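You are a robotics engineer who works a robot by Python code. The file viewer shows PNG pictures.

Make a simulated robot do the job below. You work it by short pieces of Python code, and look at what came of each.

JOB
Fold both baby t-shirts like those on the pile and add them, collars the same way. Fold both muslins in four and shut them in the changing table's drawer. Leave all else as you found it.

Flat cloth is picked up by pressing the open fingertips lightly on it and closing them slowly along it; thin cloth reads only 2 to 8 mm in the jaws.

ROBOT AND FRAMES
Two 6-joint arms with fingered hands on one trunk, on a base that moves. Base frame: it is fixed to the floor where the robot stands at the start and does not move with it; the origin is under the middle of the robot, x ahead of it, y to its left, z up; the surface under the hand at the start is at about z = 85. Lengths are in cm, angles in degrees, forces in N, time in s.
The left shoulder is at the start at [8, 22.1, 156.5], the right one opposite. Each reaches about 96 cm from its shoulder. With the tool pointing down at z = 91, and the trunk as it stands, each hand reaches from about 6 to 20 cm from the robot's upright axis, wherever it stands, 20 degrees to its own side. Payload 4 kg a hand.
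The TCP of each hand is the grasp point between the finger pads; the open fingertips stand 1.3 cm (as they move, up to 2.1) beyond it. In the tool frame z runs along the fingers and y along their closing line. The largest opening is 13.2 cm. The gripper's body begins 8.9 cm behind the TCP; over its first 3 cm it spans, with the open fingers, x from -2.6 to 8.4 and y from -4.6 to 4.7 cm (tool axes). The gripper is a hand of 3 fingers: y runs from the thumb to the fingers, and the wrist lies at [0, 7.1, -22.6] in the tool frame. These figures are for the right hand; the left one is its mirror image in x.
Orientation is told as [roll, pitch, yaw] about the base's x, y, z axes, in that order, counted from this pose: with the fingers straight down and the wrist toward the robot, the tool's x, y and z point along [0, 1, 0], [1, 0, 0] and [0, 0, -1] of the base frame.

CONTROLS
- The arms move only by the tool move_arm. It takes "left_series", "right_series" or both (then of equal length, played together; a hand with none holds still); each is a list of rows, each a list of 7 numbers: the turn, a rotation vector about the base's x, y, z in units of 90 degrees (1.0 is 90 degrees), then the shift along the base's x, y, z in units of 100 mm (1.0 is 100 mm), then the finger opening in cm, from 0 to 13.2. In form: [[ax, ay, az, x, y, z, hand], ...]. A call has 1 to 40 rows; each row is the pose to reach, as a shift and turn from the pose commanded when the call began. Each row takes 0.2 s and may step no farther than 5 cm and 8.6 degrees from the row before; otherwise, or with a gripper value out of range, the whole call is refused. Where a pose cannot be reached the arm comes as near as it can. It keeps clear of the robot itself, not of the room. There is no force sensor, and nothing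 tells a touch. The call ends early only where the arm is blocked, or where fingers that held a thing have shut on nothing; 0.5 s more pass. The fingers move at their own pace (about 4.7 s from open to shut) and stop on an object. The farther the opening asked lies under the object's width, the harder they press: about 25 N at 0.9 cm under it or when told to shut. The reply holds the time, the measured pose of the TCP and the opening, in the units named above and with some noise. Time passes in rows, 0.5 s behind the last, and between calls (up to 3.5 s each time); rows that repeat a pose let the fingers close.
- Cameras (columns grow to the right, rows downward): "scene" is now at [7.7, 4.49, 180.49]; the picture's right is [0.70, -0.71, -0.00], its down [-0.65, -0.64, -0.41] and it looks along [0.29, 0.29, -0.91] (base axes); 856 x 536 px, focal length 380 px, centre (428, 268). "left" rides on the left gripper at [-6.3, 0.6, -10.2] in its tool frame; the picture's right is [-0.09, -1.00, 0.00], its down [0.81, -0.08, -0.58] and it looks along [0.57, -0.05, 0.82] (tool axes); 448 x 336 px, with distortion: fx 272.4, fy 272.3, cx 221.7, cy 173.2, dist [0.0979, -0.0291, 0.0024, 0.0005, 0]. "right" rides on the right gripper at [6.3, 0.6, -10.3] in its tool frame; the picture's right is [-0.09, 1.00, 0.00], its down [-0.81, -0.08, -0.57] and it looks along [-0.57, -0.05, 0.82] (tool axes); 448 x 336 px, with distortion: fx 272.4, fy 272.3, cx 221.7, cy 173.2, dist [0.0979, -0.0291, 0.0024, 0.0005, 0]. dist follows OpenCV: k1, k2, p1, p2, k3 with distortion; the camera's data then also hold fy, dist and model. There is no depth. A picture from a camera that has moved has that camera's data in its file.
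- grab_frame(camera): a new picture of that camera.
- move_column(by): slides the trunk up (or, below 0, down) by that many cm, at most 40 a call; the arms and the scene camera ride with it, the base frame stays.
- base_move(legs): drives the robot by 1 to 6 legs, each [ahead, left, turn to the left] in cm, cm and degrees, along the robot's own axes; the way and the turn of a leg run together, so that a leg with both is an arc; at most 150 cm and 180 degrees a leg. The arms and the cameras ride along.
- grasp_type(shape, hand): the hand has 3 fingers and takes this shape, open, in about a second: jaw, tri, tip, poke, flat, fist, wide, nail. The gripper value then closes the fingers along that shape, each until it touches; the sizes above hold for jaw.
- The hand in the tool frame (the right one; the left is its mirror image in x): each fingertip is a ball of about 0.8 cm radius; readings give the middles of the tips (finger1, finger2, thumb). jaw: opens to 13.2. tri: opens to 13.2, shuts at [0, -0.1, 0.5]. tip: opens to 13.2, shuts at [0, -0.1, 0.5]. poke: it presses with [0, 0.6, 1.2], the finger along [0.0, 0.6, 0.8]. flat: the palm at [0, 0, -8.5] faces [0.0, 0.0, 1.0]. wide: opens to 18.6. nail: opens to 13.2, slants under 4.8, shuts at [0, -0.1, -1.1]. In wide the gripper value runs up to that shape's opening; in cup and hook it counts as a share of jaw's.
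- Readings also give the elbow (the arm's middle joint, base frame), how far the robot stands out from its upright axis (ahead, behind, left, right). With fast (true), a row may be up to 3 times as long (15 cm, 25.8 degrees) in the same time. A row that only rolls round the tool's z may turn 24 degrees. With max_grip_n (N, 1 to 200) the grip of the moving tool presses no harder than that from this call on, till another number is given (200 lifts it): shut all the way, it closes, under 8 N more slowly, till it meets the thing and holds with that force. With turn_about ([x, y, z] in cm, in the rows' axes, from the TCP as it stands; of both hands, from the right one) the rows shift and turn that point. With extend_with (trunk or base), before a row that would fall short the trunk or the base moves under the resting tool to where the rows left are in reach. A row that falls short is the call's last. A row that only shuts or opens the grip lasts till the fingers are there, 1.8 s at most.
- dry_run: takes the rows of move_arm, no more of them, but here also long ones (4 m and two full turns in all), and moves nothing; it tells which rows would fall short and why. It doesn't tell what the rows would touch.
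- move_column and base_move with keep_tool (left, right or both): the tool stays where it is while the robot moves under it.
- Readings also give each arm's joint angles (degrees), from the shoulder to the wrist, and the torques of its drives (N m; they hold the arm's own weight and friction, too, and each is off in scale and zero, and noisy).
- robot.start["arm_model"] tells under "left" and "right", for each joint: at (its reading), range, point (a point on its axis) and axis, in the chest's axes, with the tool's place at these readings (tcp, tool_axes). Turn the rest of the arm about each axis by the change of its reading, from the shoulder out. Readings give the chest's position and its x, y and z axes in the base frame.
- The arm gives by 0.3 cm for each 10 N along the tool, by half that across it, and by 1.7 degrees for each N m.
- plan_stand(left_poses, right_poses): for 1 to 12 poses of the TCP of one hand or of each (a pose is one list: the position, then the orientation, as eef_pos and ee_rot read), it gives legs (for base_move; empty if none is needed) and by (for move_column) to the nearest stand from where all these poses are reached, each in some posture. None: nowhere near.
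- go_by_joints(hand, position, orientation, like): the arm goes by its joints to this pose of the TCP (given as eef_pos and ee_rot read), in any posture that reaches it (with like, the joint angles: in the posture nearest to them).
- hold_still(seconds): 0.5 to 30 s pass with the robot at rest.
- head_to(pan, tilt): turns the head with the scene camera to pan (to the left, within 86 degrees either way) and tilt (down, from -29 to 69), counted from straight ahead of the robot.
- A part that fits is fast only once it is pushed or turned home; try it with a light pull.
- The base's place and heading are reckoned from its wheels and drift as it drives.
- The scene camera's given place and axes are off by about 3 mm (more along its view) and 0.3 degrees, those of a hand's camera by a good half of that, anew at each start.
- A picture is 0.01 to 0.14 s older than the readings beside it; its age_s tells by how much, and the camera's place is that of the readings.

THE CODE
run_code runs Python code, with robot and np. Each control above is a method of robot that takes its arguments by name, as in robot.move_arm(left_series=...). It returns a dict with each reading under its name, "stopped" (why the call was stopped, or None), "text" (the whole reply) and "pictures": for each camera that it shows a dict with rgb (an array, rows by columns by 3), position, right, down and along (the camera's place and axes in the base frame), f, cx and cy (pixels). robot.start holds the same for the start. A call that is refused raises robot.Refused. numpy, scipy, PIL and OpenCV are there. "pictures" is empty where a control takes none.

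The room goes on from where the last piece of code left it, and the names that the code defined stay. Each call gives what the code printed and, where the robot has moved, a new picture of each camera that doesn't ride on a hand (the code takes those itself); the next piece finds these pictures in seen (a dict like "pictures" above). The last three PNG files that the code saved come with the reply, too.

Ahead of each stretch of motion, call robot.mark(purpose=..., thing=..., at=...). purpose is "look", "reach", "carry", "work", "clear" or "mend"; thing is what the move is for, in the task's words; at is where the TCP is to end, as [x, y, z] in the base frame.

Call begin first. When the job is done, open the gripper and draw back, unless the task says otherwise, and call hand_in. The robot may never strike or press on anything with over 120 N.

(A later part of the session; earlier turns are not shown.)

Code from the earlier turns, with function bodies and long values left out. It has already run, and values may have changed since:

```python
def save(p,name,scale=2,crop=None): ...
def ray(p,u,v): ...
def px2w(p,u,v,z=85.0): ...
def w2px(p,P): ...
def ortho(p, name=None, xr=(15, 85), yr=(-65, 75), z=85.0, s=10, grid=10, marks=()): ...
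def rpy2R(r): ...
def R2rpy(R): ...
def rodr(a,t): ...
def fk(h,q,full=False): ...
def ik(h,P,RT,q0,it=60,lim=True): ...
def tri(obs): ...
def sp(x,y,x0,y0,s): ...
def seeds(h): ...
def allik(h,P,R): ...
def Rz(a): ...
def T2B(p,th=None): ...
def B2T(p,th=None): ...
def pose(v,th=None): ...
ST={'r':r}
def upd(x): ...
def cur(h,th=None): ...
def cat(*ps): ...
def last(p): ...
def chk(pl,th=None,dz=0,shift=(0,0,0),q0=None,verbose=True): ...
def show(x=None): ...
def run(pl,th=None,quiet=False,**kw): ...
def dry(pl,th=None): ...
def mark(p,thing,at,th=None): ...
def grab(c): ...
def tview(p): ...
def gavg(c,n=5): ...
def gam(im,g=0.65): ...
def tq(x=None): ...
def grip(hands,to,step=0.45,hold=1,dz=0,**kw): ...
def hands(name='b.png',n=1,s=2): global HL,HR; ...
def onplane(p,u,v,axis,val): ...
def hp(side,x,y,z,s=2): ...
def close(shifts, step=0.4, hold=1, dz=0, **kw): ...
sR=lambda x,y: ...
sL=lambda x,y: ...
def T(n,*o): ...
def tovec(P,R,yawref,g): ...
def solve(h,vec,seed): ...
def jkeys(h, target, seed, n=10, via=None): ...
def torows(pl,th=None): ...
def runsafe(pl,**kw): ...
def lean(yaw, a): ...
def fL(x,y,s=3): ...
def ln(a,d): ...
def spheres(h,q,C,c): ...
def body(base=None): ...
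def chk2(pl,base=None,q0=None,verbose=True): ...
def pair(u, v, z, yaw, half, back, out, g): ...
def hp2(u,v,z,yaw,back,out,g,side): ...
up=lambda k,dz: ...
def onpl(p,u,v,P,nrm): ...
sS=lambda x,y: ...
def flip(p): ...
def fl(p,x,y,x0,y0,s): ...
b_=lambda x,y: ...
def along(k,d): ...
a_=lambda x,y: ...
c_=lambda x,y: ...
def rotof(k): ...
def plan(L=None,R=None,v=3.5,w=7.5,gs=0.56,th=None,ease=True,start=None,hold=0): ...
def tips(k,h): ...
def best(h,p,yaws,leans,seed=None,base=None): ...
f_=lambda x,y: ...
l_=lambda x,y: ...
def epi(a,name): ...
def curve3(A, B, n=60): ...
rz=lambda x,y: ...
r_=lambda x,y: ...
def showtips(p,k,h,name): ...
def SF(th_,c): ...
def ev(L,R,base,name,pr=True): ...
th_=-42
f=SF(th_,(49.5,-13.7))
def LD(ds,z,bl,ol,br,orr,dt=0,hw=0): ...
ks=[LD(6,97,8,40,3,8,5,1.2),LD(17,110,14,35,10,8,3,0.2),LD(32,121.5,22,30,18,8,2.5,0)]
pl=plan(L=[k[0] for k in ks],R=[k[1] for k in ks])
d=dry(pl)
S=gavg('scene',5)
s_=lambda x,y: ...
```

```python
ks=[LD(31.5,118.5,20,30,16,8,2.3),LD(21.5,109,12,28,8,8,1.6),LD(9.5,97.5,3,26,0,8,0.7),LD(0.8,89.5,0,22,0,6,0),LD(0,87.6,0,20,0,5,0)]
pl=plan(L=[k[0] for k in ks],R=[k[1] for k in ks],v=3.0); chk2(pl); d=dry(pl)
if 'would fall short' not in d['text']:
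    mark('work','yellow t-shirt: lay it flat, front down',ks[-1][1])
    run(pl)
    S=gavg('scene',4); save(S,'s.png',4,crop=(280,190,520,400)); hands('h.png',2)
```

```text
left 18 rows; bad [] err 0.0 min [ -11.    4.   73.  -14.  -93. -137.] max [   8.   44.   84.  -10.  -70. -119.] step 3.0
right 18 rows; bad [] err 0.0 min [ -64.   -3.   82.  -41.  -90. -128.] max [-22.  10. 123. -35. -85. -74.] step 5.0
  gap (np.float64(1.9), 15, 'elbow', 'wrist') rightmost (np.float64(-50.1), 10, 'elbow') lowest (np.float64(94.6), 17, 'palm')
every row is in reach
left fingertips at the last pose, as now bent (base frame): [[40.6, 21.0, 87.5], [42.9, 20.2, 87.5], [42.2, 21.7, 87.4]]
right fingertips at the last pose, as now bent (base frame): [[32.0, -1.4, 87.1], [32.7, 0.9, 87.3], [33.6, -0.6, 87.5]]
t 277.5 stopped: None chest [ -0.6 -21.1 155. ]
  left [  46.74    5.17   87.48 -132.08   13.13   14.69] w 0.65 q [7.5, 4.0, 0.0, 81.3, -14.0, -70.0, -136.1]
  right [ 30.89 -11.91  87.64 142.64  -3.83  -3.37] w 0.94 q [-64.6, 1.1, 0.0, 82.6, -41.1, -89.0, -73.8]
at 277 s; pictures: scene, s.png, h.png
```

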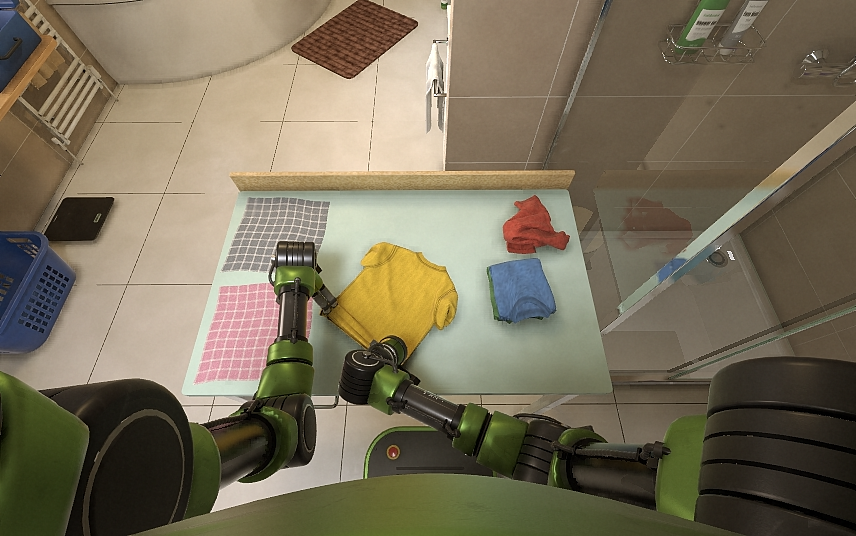

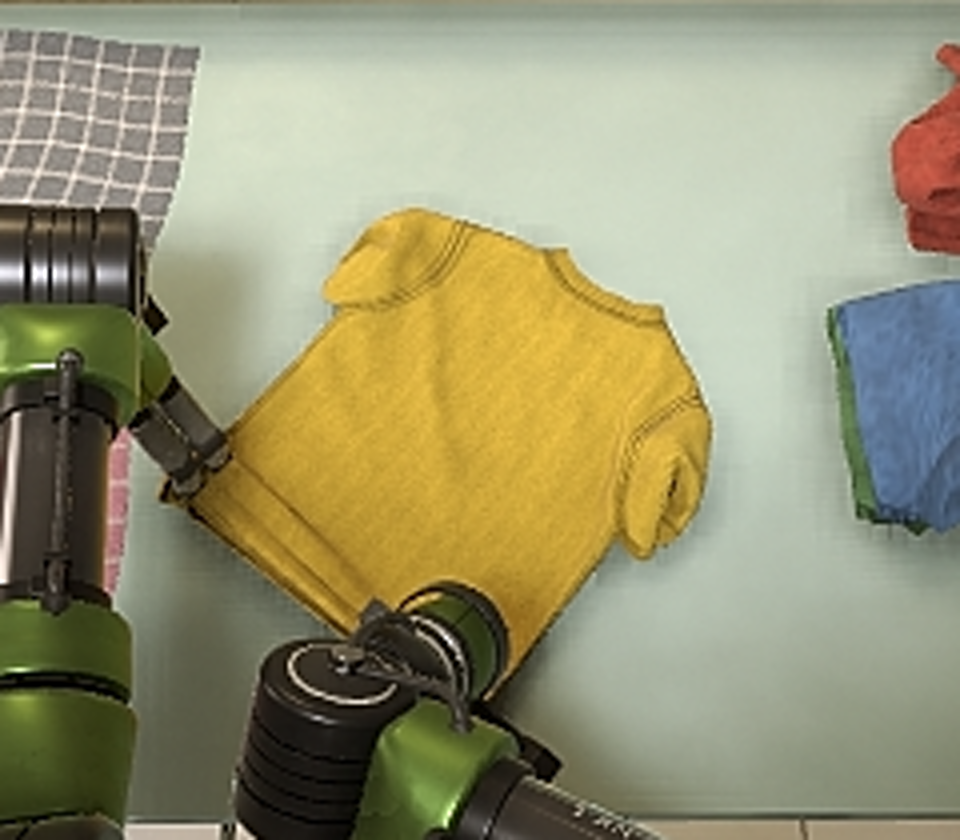

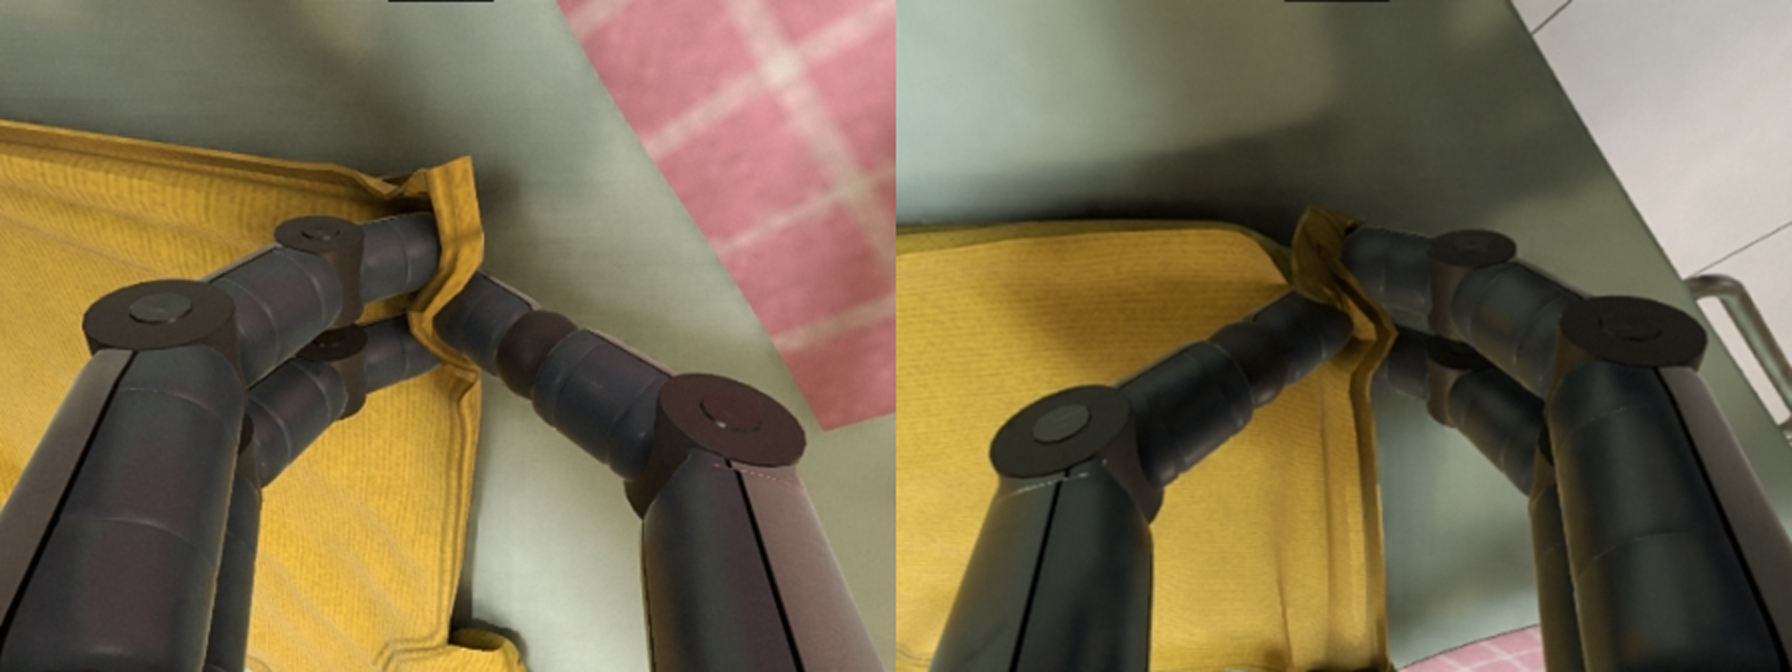

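```python
S=gavg('scene',10)
ortho(S,'o.png',(25,75),(-42,12),85.5,18,5)
save(S,'s.png',9,crop=(345,230,470,340))
s_=lambda x,y:(S,*sp(x,y,280,190,4))
for n,p in dict(collarA=(565,248),collarB=(663,307),shA=(466,222),shB=(698,395),pitA=(333,317),pitB=(614,540),seamA=(240,420),seamB=(500,695),slvAtop=(412,208),slvAbot=(325,292),slvBtop=(712,425),slvBbot=(643,560)).items(): print(n,px2w(*s_(*p),85.5).round(1))
```

```text
collarA [ 64.  -19.6  85.5]
collarB [ 59.2 -26.5  85.5]
shA [ 66.2 -12.4  85.5]
shB [ 52.4 -28.6  85.5]
pitA [58.6 -3.4 85.5]
pitB [ 42.1 -22.8  85.5]
seamA [50.8  2.3 85.5]
seamB [ 32.1 -15.6  85.5]
slvAtop [67.5 -8.5 85.5]
slvAbot [60.6 -2.7 85.5]
slvBtop [ 50.2 -29.5  85.5]
slvBbot [ 40.7 -24.6  85.5]
at 277 s; pictures: o.png, s.png
```

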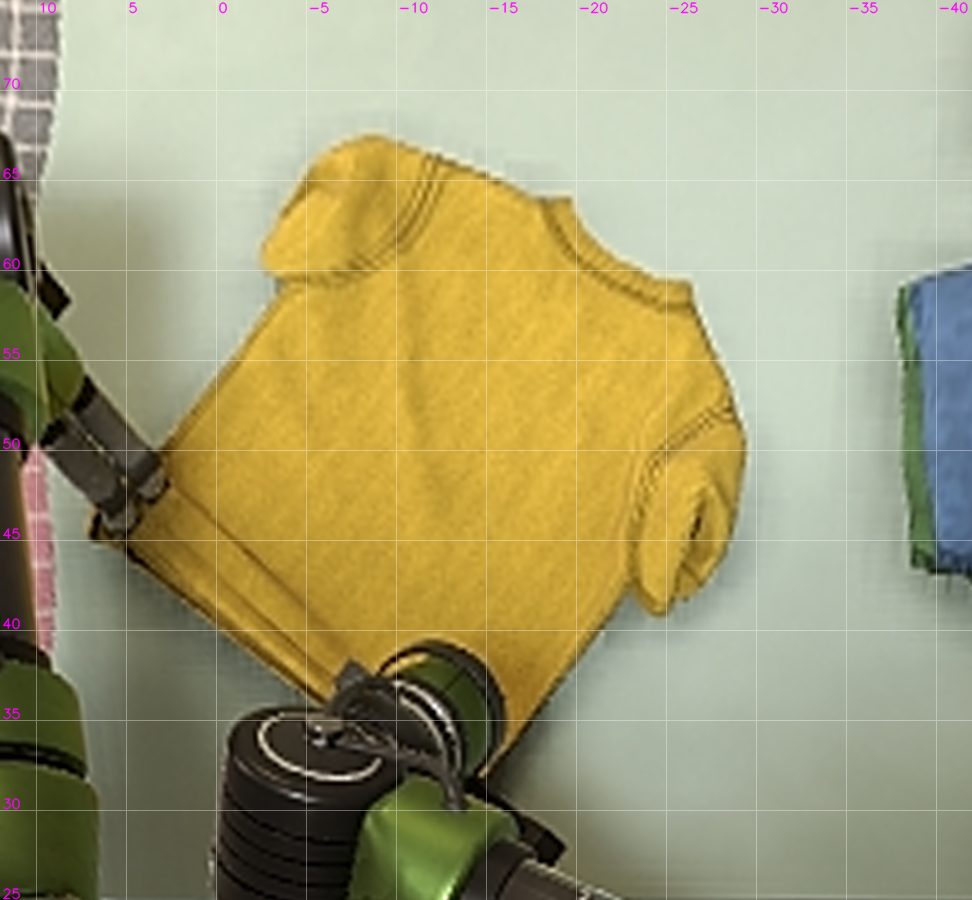

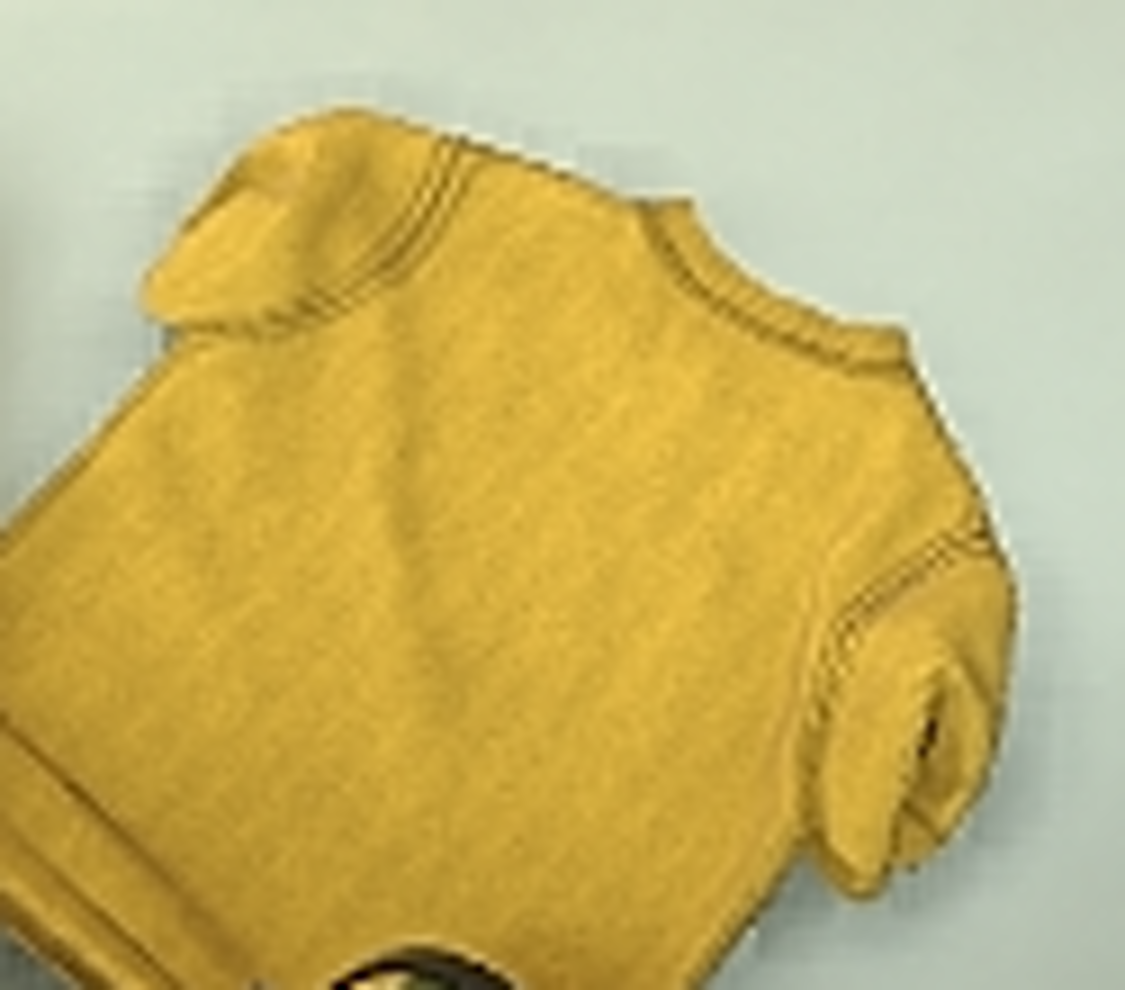

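```python
th_=-39.5
def SFm(th_,c):
    a=np.array([np.cos(np.radians(th_)),np.sin(np.radians(th_))]); l=np.array([-a[1],a[0]]); c=np.array(c,float)
    return (lambda s,t:c+a*s+l*t),(lambda P:np.round([(np.array(P[:2])-c)@a,(np.array(P[:2])-c)@l],1))
f,fi=SFm(th_,(50.1,-13.2))
c0=cur('right')
mark('clear','yellow t-shirt right hem corner',[45,-14,104])
pl=plan(R=[[30.6,-11.7,86.9,143,-2,-2,0.8],[30.2,-11.4,86.9,143,-2,-2,2.8]],v=2,gs=0.6,ease=False)
pl=cat(pl,plan(R=[[30,-12,91,145,-2,-4,3],[42,-15,100,172,0,-4,3.3],[58,-10,104,198,0,0,3.6]],start=last(pl),v=3.8))
chk2(pl); d=dry(pl)
G=[*f(6.3,13.9),86.3,203,0,0,3.6]
chk2(plan(R=[up(G,5),G],L=[cur('left')]*2,start={'right':pl['right'][-1]-[0,0,10,0,0,0,0],'left':cur('left')}),base=(0,0,0,-10),q0={'left':ST['r']['left_joint angles'],'right':[-35,30,0,70,-10,-70,-160]})
```

```text
right 17 rows; bad [] err 0.0 min [ -65.   -2.   76.  -40.  -93. -161.] max [-36.  26. 102. -12. -64. -74.] step 11.0
  gap (np.float64(0.7), 6, 'elbow', 'wrist') rightmost (np.float64(-49.3), 0, 'upper') lowest (np.float64(94.6), 4, 'palm')
every row is in reach
right fingertips at the last pose, as now bent (base frame): [[57.9, 9.4, 103.6], [56.5, 11.4, 103.6], [58.2, 11.2, 103.9]]
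left 6 rows; bad [] err 0.0 min [   8.    4.   98.  -13.  -86. -140.] max [   8.    4.   98.  -13.  -86. -140.] step 0.0
right 6 rows; bad [] err 0.0 min [ -35.   29.   34.  -12.  -62. -165.] max [ -35.   43.   72.   -9.  -38. -162.] step 11.0
  gap (np.float64(3.1), 3, 'wrist', 'wrist') rightmost (np.float64(-49.3), 0, 'upper') lowest (np.float64(94.0), 5, 'palm')
at 277 s; pictures: scene
```

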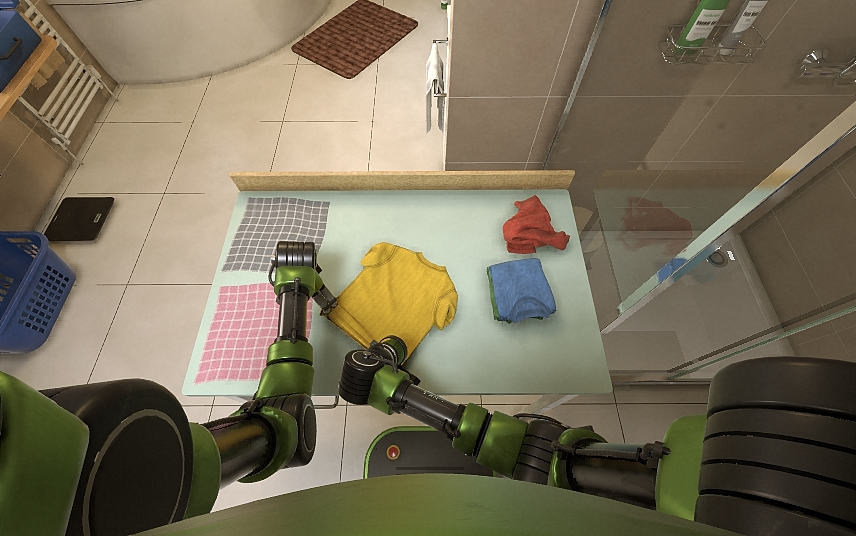

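```python
pl=plan(R=[[30.6,-11.7,86.9,143,-2,-2,0.8],[30.2,-11.4,86.9,143,-2,-2,2.8]],v=2,gs=0.6,ease=False)
pl=cat(pl,plan(R=[[30,-12.5,91,145,-2,-6,3],[43,-15,100,172,0,-5,3.3],[63,-7.5,103,202,0,0,3.6]],start=last(pl),v=3.8))
chk2(pl); d=dry(pl)
if 'would fall short' not in d['text']:
    run(pl)
    mark('reach','yellow t-shirt left sleeve',G)
    x=upd(robot.move_column(by=-10,keep_tool='left')); show()
    S=gavg('scene',3); save(S,'s.png',4,crop=(280,180,520,400)); HR=gavg('right',3); showtips(HR,G,'right','r.png')
```

```text
right 18 rows; bad [] err 0.0 min [ -65.   -3.   57.  -40.  -91. -165.] max [-34.  36. 103.  -9. -55. -74.] step 11.0
  gap (np.float64(1.6), 6, 'elbow', 'wrist') rightmost (np.float64(-49.6), 7, 'elbow') lowest (np.float64(94.6), 4, 'palm')
every row is in reach
right fingertips at the last pose, as now bent (base frame): [[61.8, 13.5, 102.6], [60.2, 15.4, 102.6], [62.0, 15.4, 102.9]]
t 281.8 stopped: None chest [ -0.4 -21.1 155. ]
  left [  46.77    5.17   87.54 -132.08   12.93   14.46] w 0.65 q [7.4, 3.7, 0.0, 81.8, -14.1, -70.0, -136.1]
  right [ 62.89  -7.55 102.86 202.2    0.26   0.43] w 3.42 q [-34.4, 35.5, 0.0, 59.2, -9.4, -55.9, -165.7]
t 283.8 stopped: None chest [ -0.4 -21.1 145. ]
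  left [  46.76    5.15   87.59 -132.08   12.93   14.46] w 0.65 q [7.4, 3.0, 0.0, 99.4, -13.3, -86.4, -140.1]
  right [ 62.94  -7.58  92.91 202.2    0.16   0.39] w 3.42 q [-34.4, 35.4, 0.0, 59.3, -9.4, -55.8, -165.8]
at 284 s; pictures: scene, s.png, r.png
```

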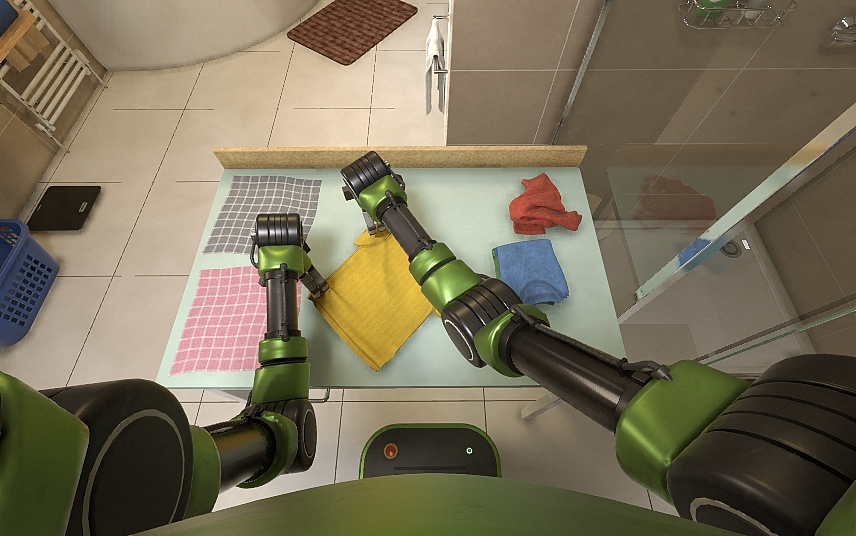

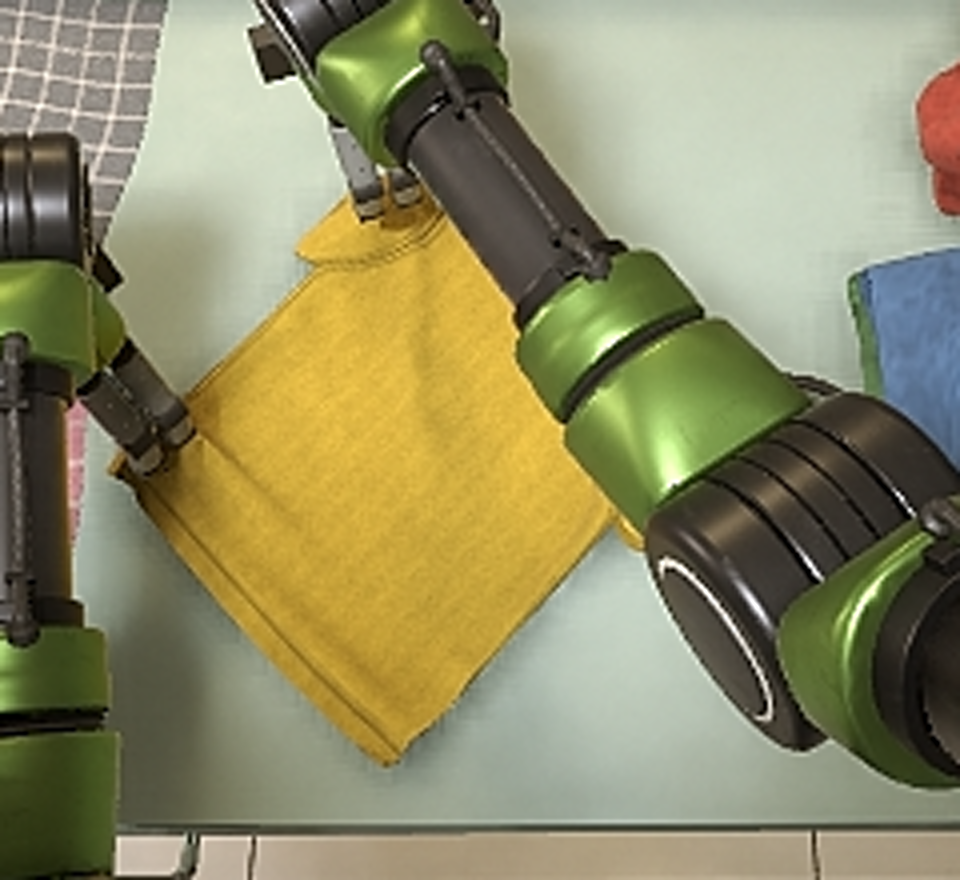

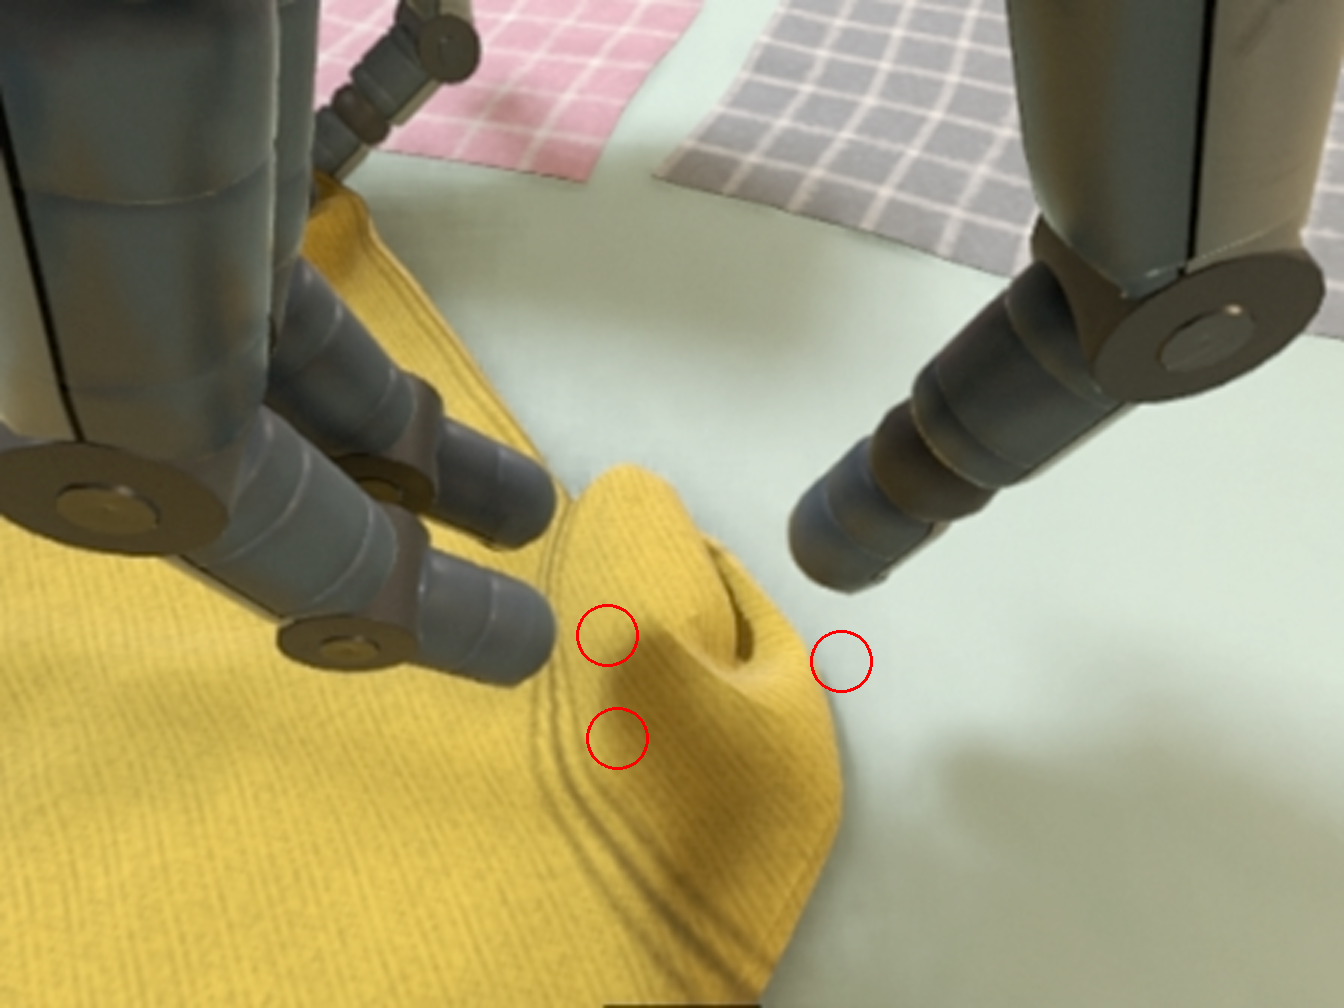

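```python
G=[G[0]+.23+.46,G[1]-.55+.2,86.5,203,*lean(203,4),4.0]
pl=plan(R=[G],v=2.4); d=dry(pl)
if 'would fall short' not in d['text']:
    run(pl); tq(); HR=gavg('right',1); a=flip(HR).copy()
    close(dict(right=(-1.1,-0.5)),step=0.45,dz=-0.1,max_grip_n=16); HR=gavg('right',1)
    save(np.hstack([a,flip(HR)]),'r.png',2); print(fi(cur('right')),fi(cur('left')))
```

```text
every row is in reach
right fingertips at the last pose, as now bent (base frame): [[61.7, 13.5, 86.2], [60.0, 15.3, 86.2], [64.7, 18.0, 85.8]]
t 285.0 stopped: None chest [ -0.5 -21.1 145. ]
  left [  46.72    5.13   87.58 -132.08   12.93   14.46] w 0.65 q [7.4, 3.0, 0.0, 99.2, -13.3, -86.3, -140.1]
  right [ 64.54  -6.72  86.64 202.89   3.3    1.18] w 3.82 q [-33.7, 48.5, 0.0, 25.2, -9.9, -37.8, -163.6]
    left tq [0.96, 9.33, 0.09, 9.31, -0.23, 0.27, 0.08] tips [[-1.2, 0.77, 0.36], [1.15, 0.51, 0.25], [-0.01, -0.55, 0.06]]
    right tq [-0.24, 20.13, 0.06, 6.18, -0.18, 0.36, 0.07] tips [[1.12, 2.75, 0.49], [-1.26, 2.76, 0.5], [-0.03, -2.83, 0.44]]
t 287.2 stopped: None chest [ -0.5 -21.1 145. ]
  left [  46.79    5.17   87.55 -132.08   13.     14.54] w 0.65 q [7.4, 3.1, 0.0, 99.2, -13.3, -86.3, -140.1]
  right [ 63.45  -7.24  86.39 203.     3.35   1.31] w 1.04 q [-33.9, 43.2, 0.0, 35.0, -9.2, -42.4, -164.6]
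[ 6.5 13.1] [-14.2  12.1]
at 287 s; pictures: scene, r.png
```

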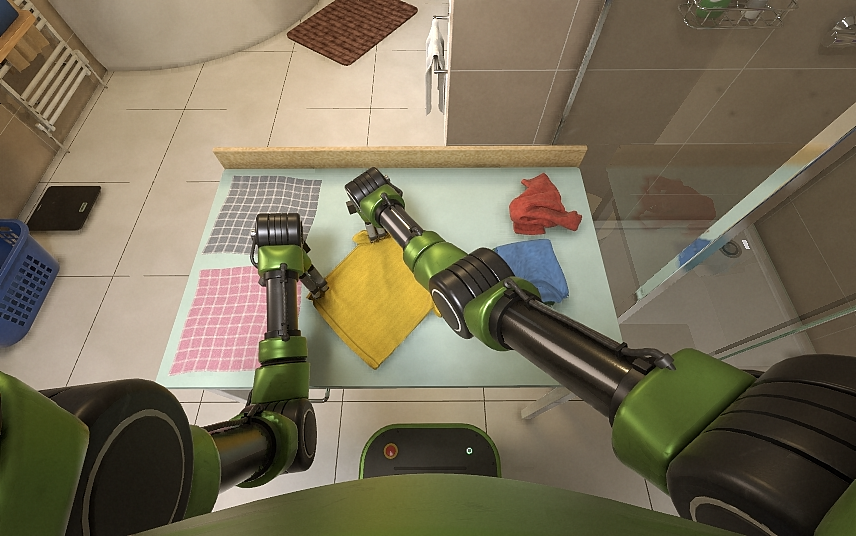

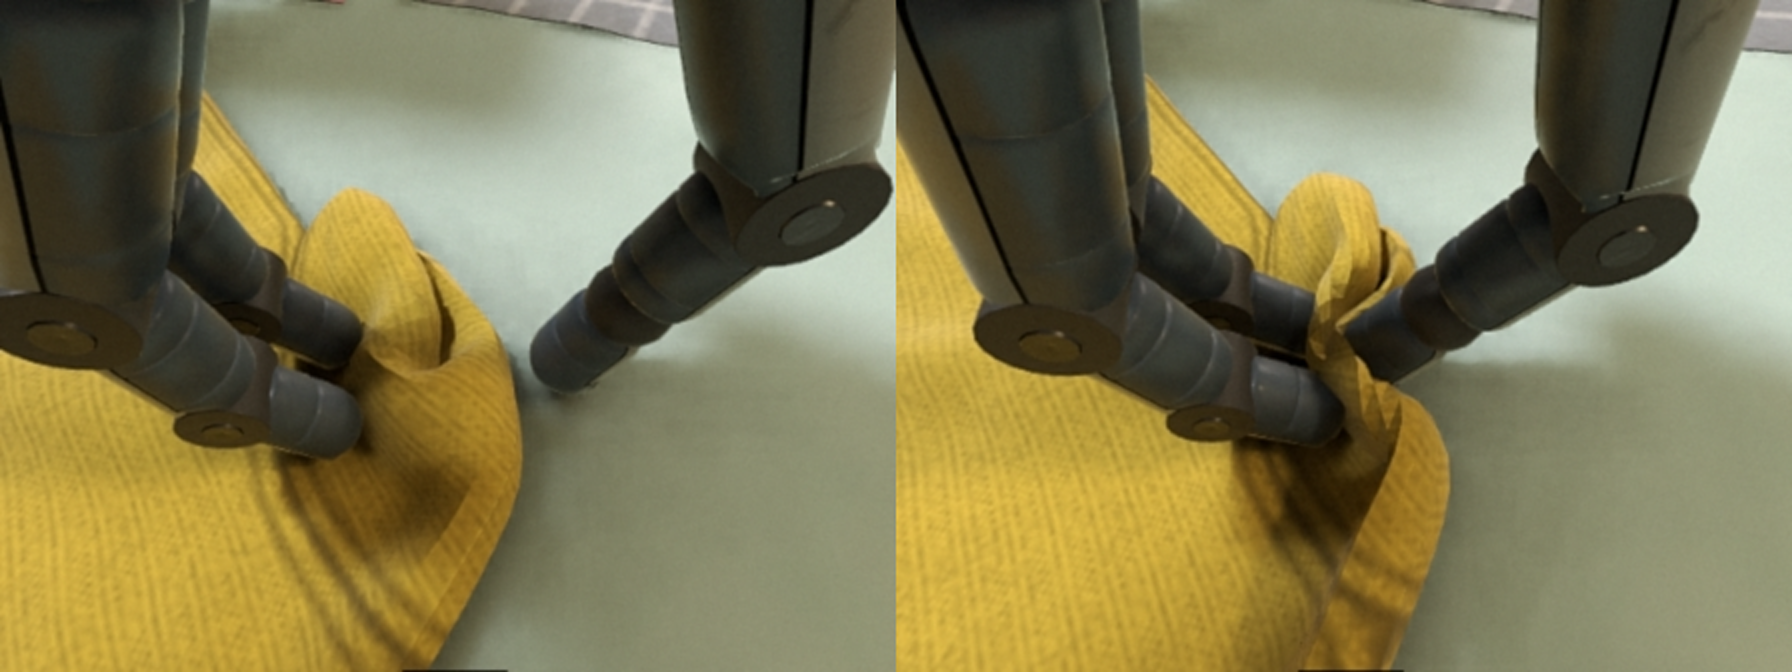

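```python
def arc(s,t0,t1,z1,n=4,k=0.85):
    r=(t0-t1)/2; m=(t0+t1)/2; out=[]
    for a in np.linspace(0,np.pi,n+1)[1:]:
        out.append([*f(s,m+r*np.cos(a)), 86.5+(z1-86.5)*a/np.pi+abs(r)*k*np.sin(a)*0.9])
    return out
aL=arc(-14.3,12.1,3.3,87.6); aR=arc(6.7,13.1,2.3,87.9)
aL[0][2]=max(aL[0][2],89)
L_=[[*p,th_-90,*ln(l,th_+100),0] for p,l in zip(aL,(17,12,7,4))]
R_=[[*p,y,*ln(l,th_-90),0] for p,y,l in zip(aR,(203,202,200,199),(0,3,5,6))]
pl=plan(L=L_,R=R_,v=1.9); chk2(pl); d=dry(pl); print(np.round(aL,1),np.round(aR,1))
if 'would fall short' not in d['text']:
    mark('work','yellow t-shirt: fold the left side in',R_[-1])
    run(pl); S=gavg('scene',3); save(S,'s.png',4,crop=(280,180,520,400)); hands('h.png',2)
```

```text
left 10 rows; bad [] err 0.0 min [ -12.  -11.  100.  -31.  -87. -139.] max [   8.    3.  114.  -13.  -83. -119.] step 3.0
right 10 rows; bad [] err 0.0 min [ -34.   15.   38.   -9.  -56. -168.] max [ -30.   42.   82.   -6.  -44. -165.] step 11.0
  gap (np.float64(3.7), 8, 'wrist', 'wrist') rightmost (np.float64(-49.3), 0, 'upper') lowest (np.float64(94.9), 0, 'palm')
every row is in reach
left fingertips at the last pose, as now bent (base frame): [[37.8, 12.7, 87.4], [40.1, 12.0, 87.4], [39.3, 13.5, 87.6]]
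right fingertips at the last pose, as now bent (base frame): [[58.7, 3.7, 87.5], [57.1, 5.5, 87.6], [59.1, 5.5, 87.9]]
[[45.9  4.2 89.2]
 [44.   1.8 90.4]
 [42.  -0.6 89.7]
 [41.2 -1.6 87.6]] [[ 62.6  -8.6  89.8]
 [ 60.2 -11.5  91.3]
 [ 57.7 -14.5  90.5]
 [ 56.7 -15.7  87.9]]
t 289.8 stopped: None chest [ -0.6 -21.2 145. ]
  left [  41.17   -1.6    87.59 -129.27    1.96    3.82] w 0.65 q [-11.7, -11.3, 0.0, 112.9, -31.3, -83.7, -118.3]
  right [ 56.58 -15.8   87.89 199.02  -3.47  -4.36] w 0.72 q [-30.0, 14.6, 0.0, 82.0, -6.8, -52.1, -166.2]
at 290 s; pictures: scene, s.png, h.png
```

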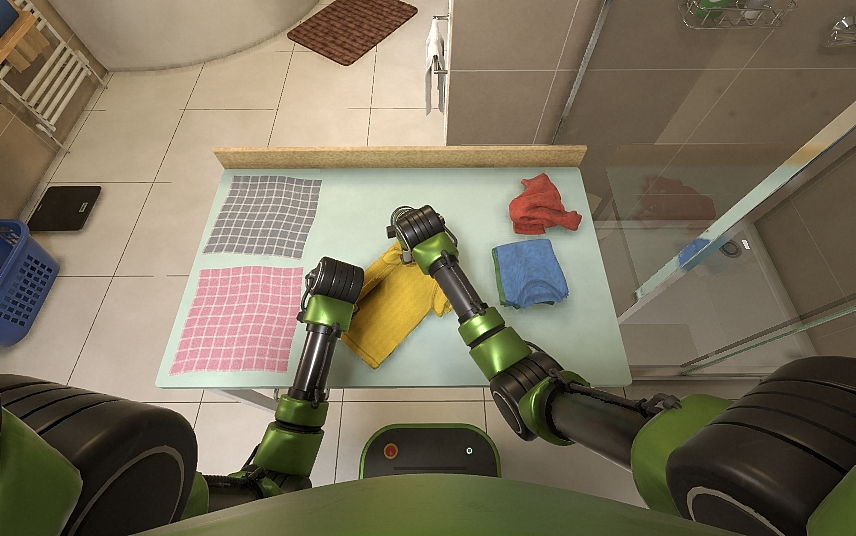

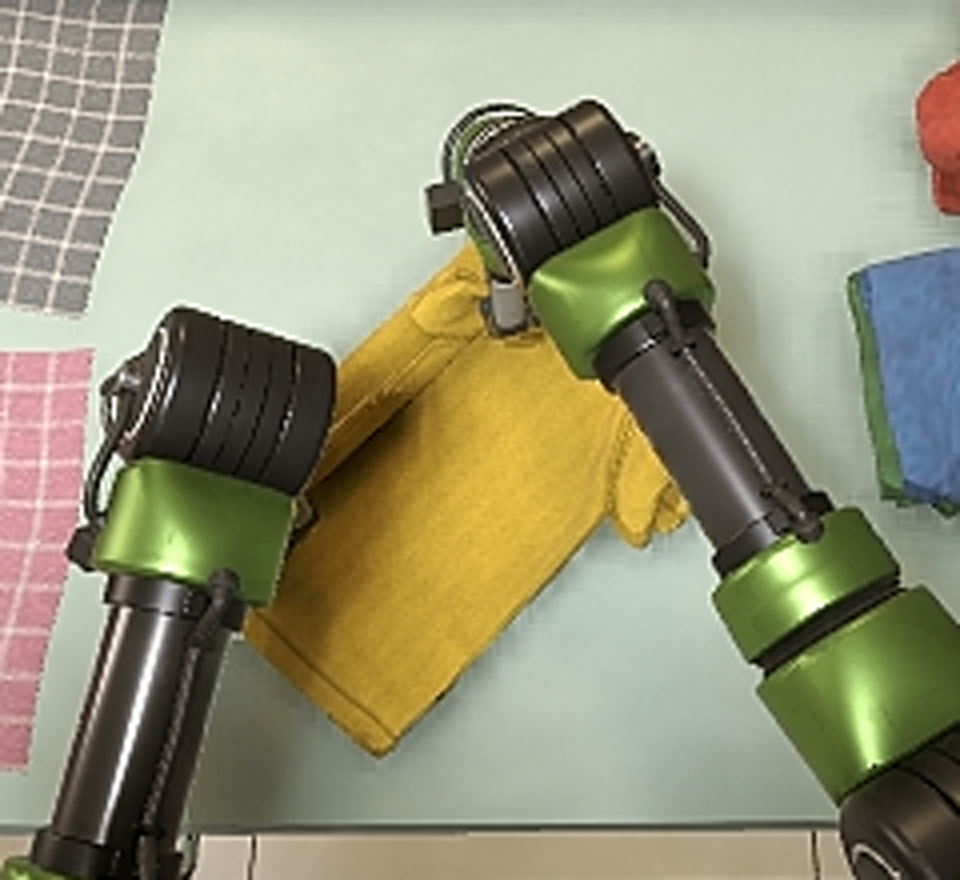

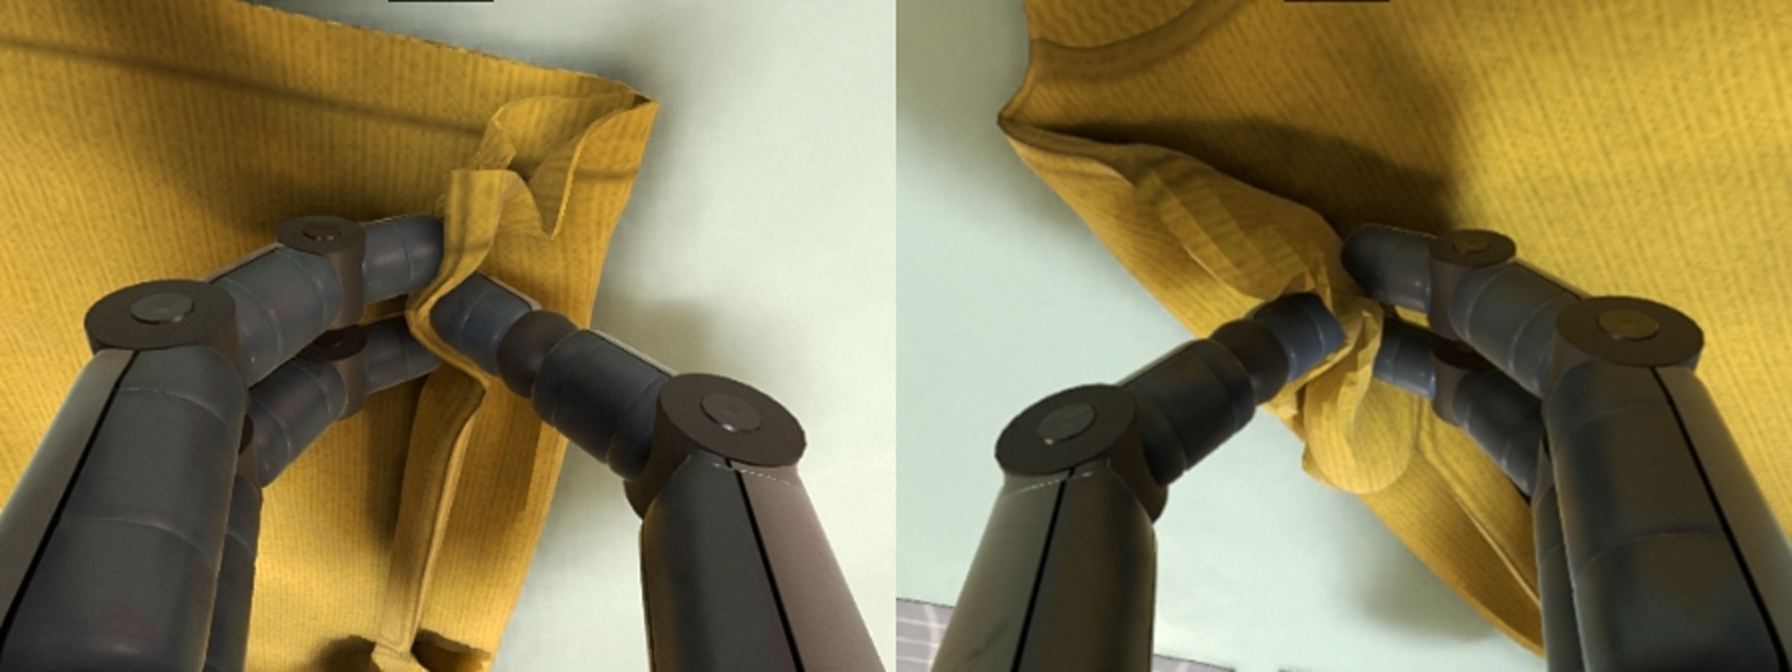

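```python
for p in [(655,102),(600,280),(550,480),(497,640)]: print('L',p,fi(hp('l',*p,85.8)))
for p in [(1000,122),(1100,240),(1200,335),(1400,530),(1540,660),(1028,40)]: print('R',p,fi(hp('r',*p,85.8)))
s_=lambda x,y:(S,*sp(x,y,280,180,4))
for p in [(380,757),(243,622),(340,360),(410,295),(470,245),(612,515),(500,632)]: print('S',p,fi(px2w(*s_(*p),85.6)))
save(gam(flip(HR),.8),'r.png',3)
```

```text
L (655, 102) [-18.7   6.9]
L (600, 280) [-14.6   6.9]
L (550, 480) [-7.5  7.2]
L (497, 640) [2.5 7. ]
R (1000, 122) [13.7  6.2]
R (1100, 240) [10.7  6.8]
R (1200, 335) [7.2 6.8]
R (1400, 530) [-3.4  7.2]
R (1540, 660) [-14.8   7.1]
R (1028, 40) [14.2  4.3]
S (380, 757) [-18.9 -11.1]
S (243, 622) [-18.2   0.2]
S (340, 360) [-2.5  7.6]
S (410, 295) [3.7 7.3]
S (470, 245) [9.  6.9]
S (612, 515) [  0.1 -12. ]
S (500, 632) [ -9.4 -11.6]
at 290 s; pictures: r.png
```

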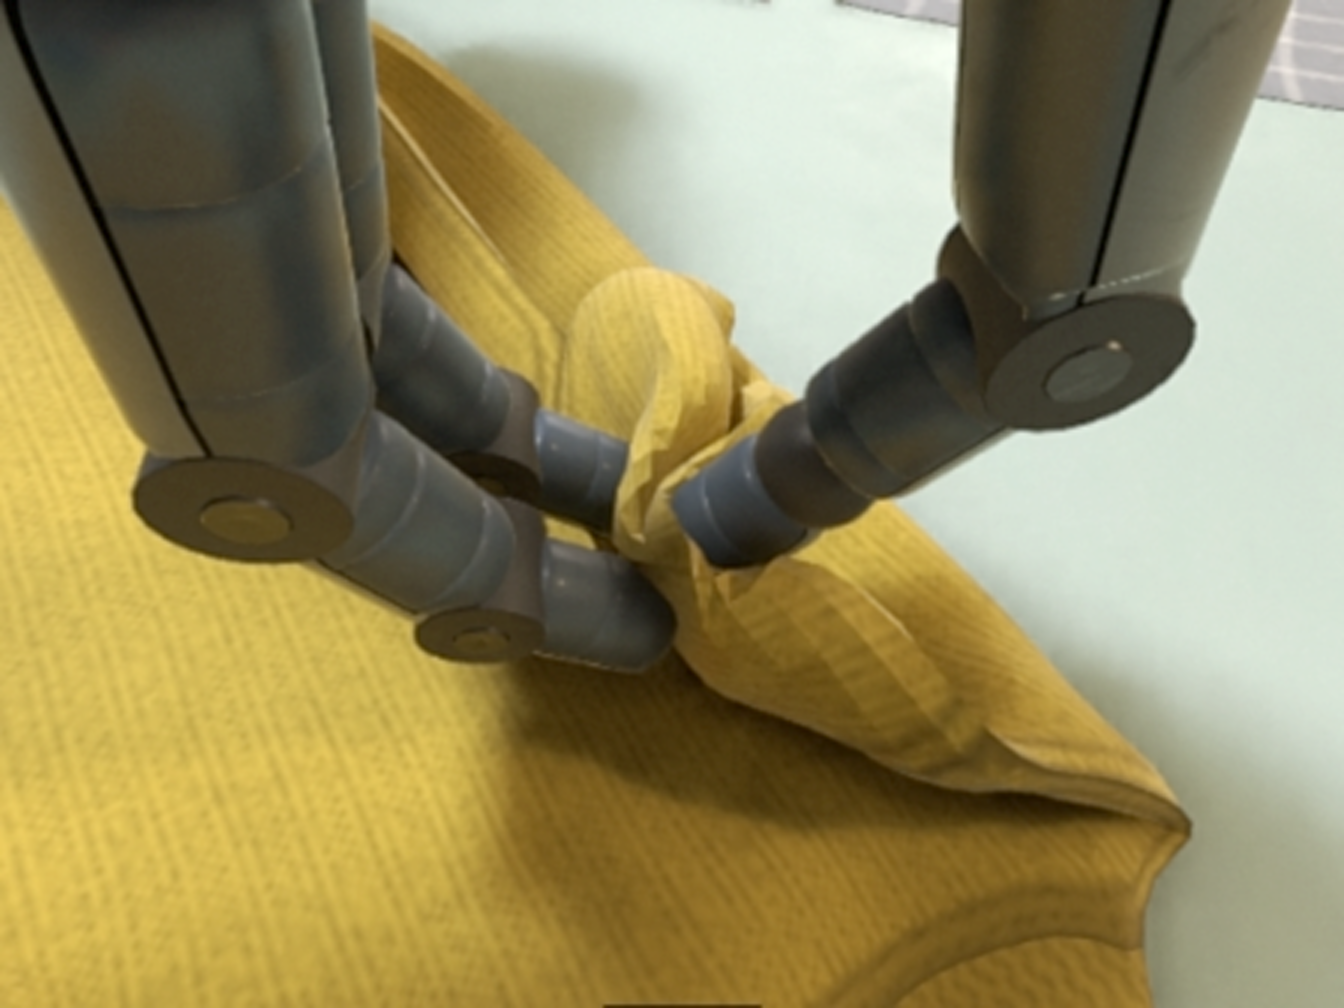

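```python
cl=cur('left'); cr=cur('right')
def mv(c,ds,dt,z,g,yaw=None,lv=None):
    p=np.array(f(ds,dt))-np.array(f(0,0)); k=list(c); k[0]+=p[0]; k[1]+=p[1]; k[2]=z; k[6]=g
    if yaw is not None: k[3]=yaw
    if lv is not None: k[4:6]=lv
    return k
mark('clear','yellow t-shirt',[45,-27,97])
pl=plan(L=[mv(cl,0,-0.5,87.6,1.2),mv(cl,0,-2.8,87.8,2.8),mv(cl,0,-4.5,89,3.0)],R=[mv(cr,0,-0.5,88,1.2),mv(cr,0,-2.6,88.3,2.8),mv(cr,0,-4.3,89.6,3.2)],v=1.6,gs=0.55,ease=False)
pl2=plan(L=[[*f(-15.5,-5),94,th_-90,0,4,3],[*f(-16,-9),95,th_-90,0,3,3]],R=[[*f(7,-6),95,175,0,-4,3.4],[*f(7,-14),97,130,0,-5,3.6]],start=last(pl))
pl=cat(pl,pl2); Q=chk2(pl); d=dry(pl)
if 'would fall short' not in d['text']:
    run(pl); S=gavg('scene',3); save(S,'s.png',4,crop=(280,180,520,400)); hands('h.png',2)
```

```text
left 18 rows; bad [] err 0.0 min [ -36.  -18.  112.  -39. -104. -119.] max [ -11.  -11.  130.  -31.  -83. -105.] step 4.0
right 18 rows; bad [] err 0.0 min [ -30.    6.   81.  -36. -102. -169.] max [ -28.   15.  111.   -5.  -52. -113.] step 7.0
  gap (np.float64(3.7), 0, 'wrist', 'wrist') rightmost (np.float64(-49.3), 17, 'upper') lowest (np.float64(95.3), 2, 'palm')
every row is in reach
left fingertips at the last pose, as now bent (base frame): [[32.2, 1.7, 94.7], [34.5, 1.0, 94.8], [33.7, 2.4, 95.0]]
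right fingertips at the last pose, as now bent (base frame): [[52.4, -10.9, 96.6], [53.5, -8.8, 96.7], [54.3, -10.6, 96.9]]
t 293.8 stopped: None chest [ -0.6 -21.2 145. ]
  left [  32.05   -9.96   95.04 -129.47   -0.03    2.48] w 2.84 q [-36.9, -17.7, 0.0, 130.5, -39.7, -105.1, -105.0]
  right [ 46.63 -28.47  97.   130.19  -0.35  -5.01] w 3.49 q [-28.1, 4.9, 0.0, 111.8, -35.6, -101.8, -113.3]
at 294 s; pictures: scene, s.png, h.png
```

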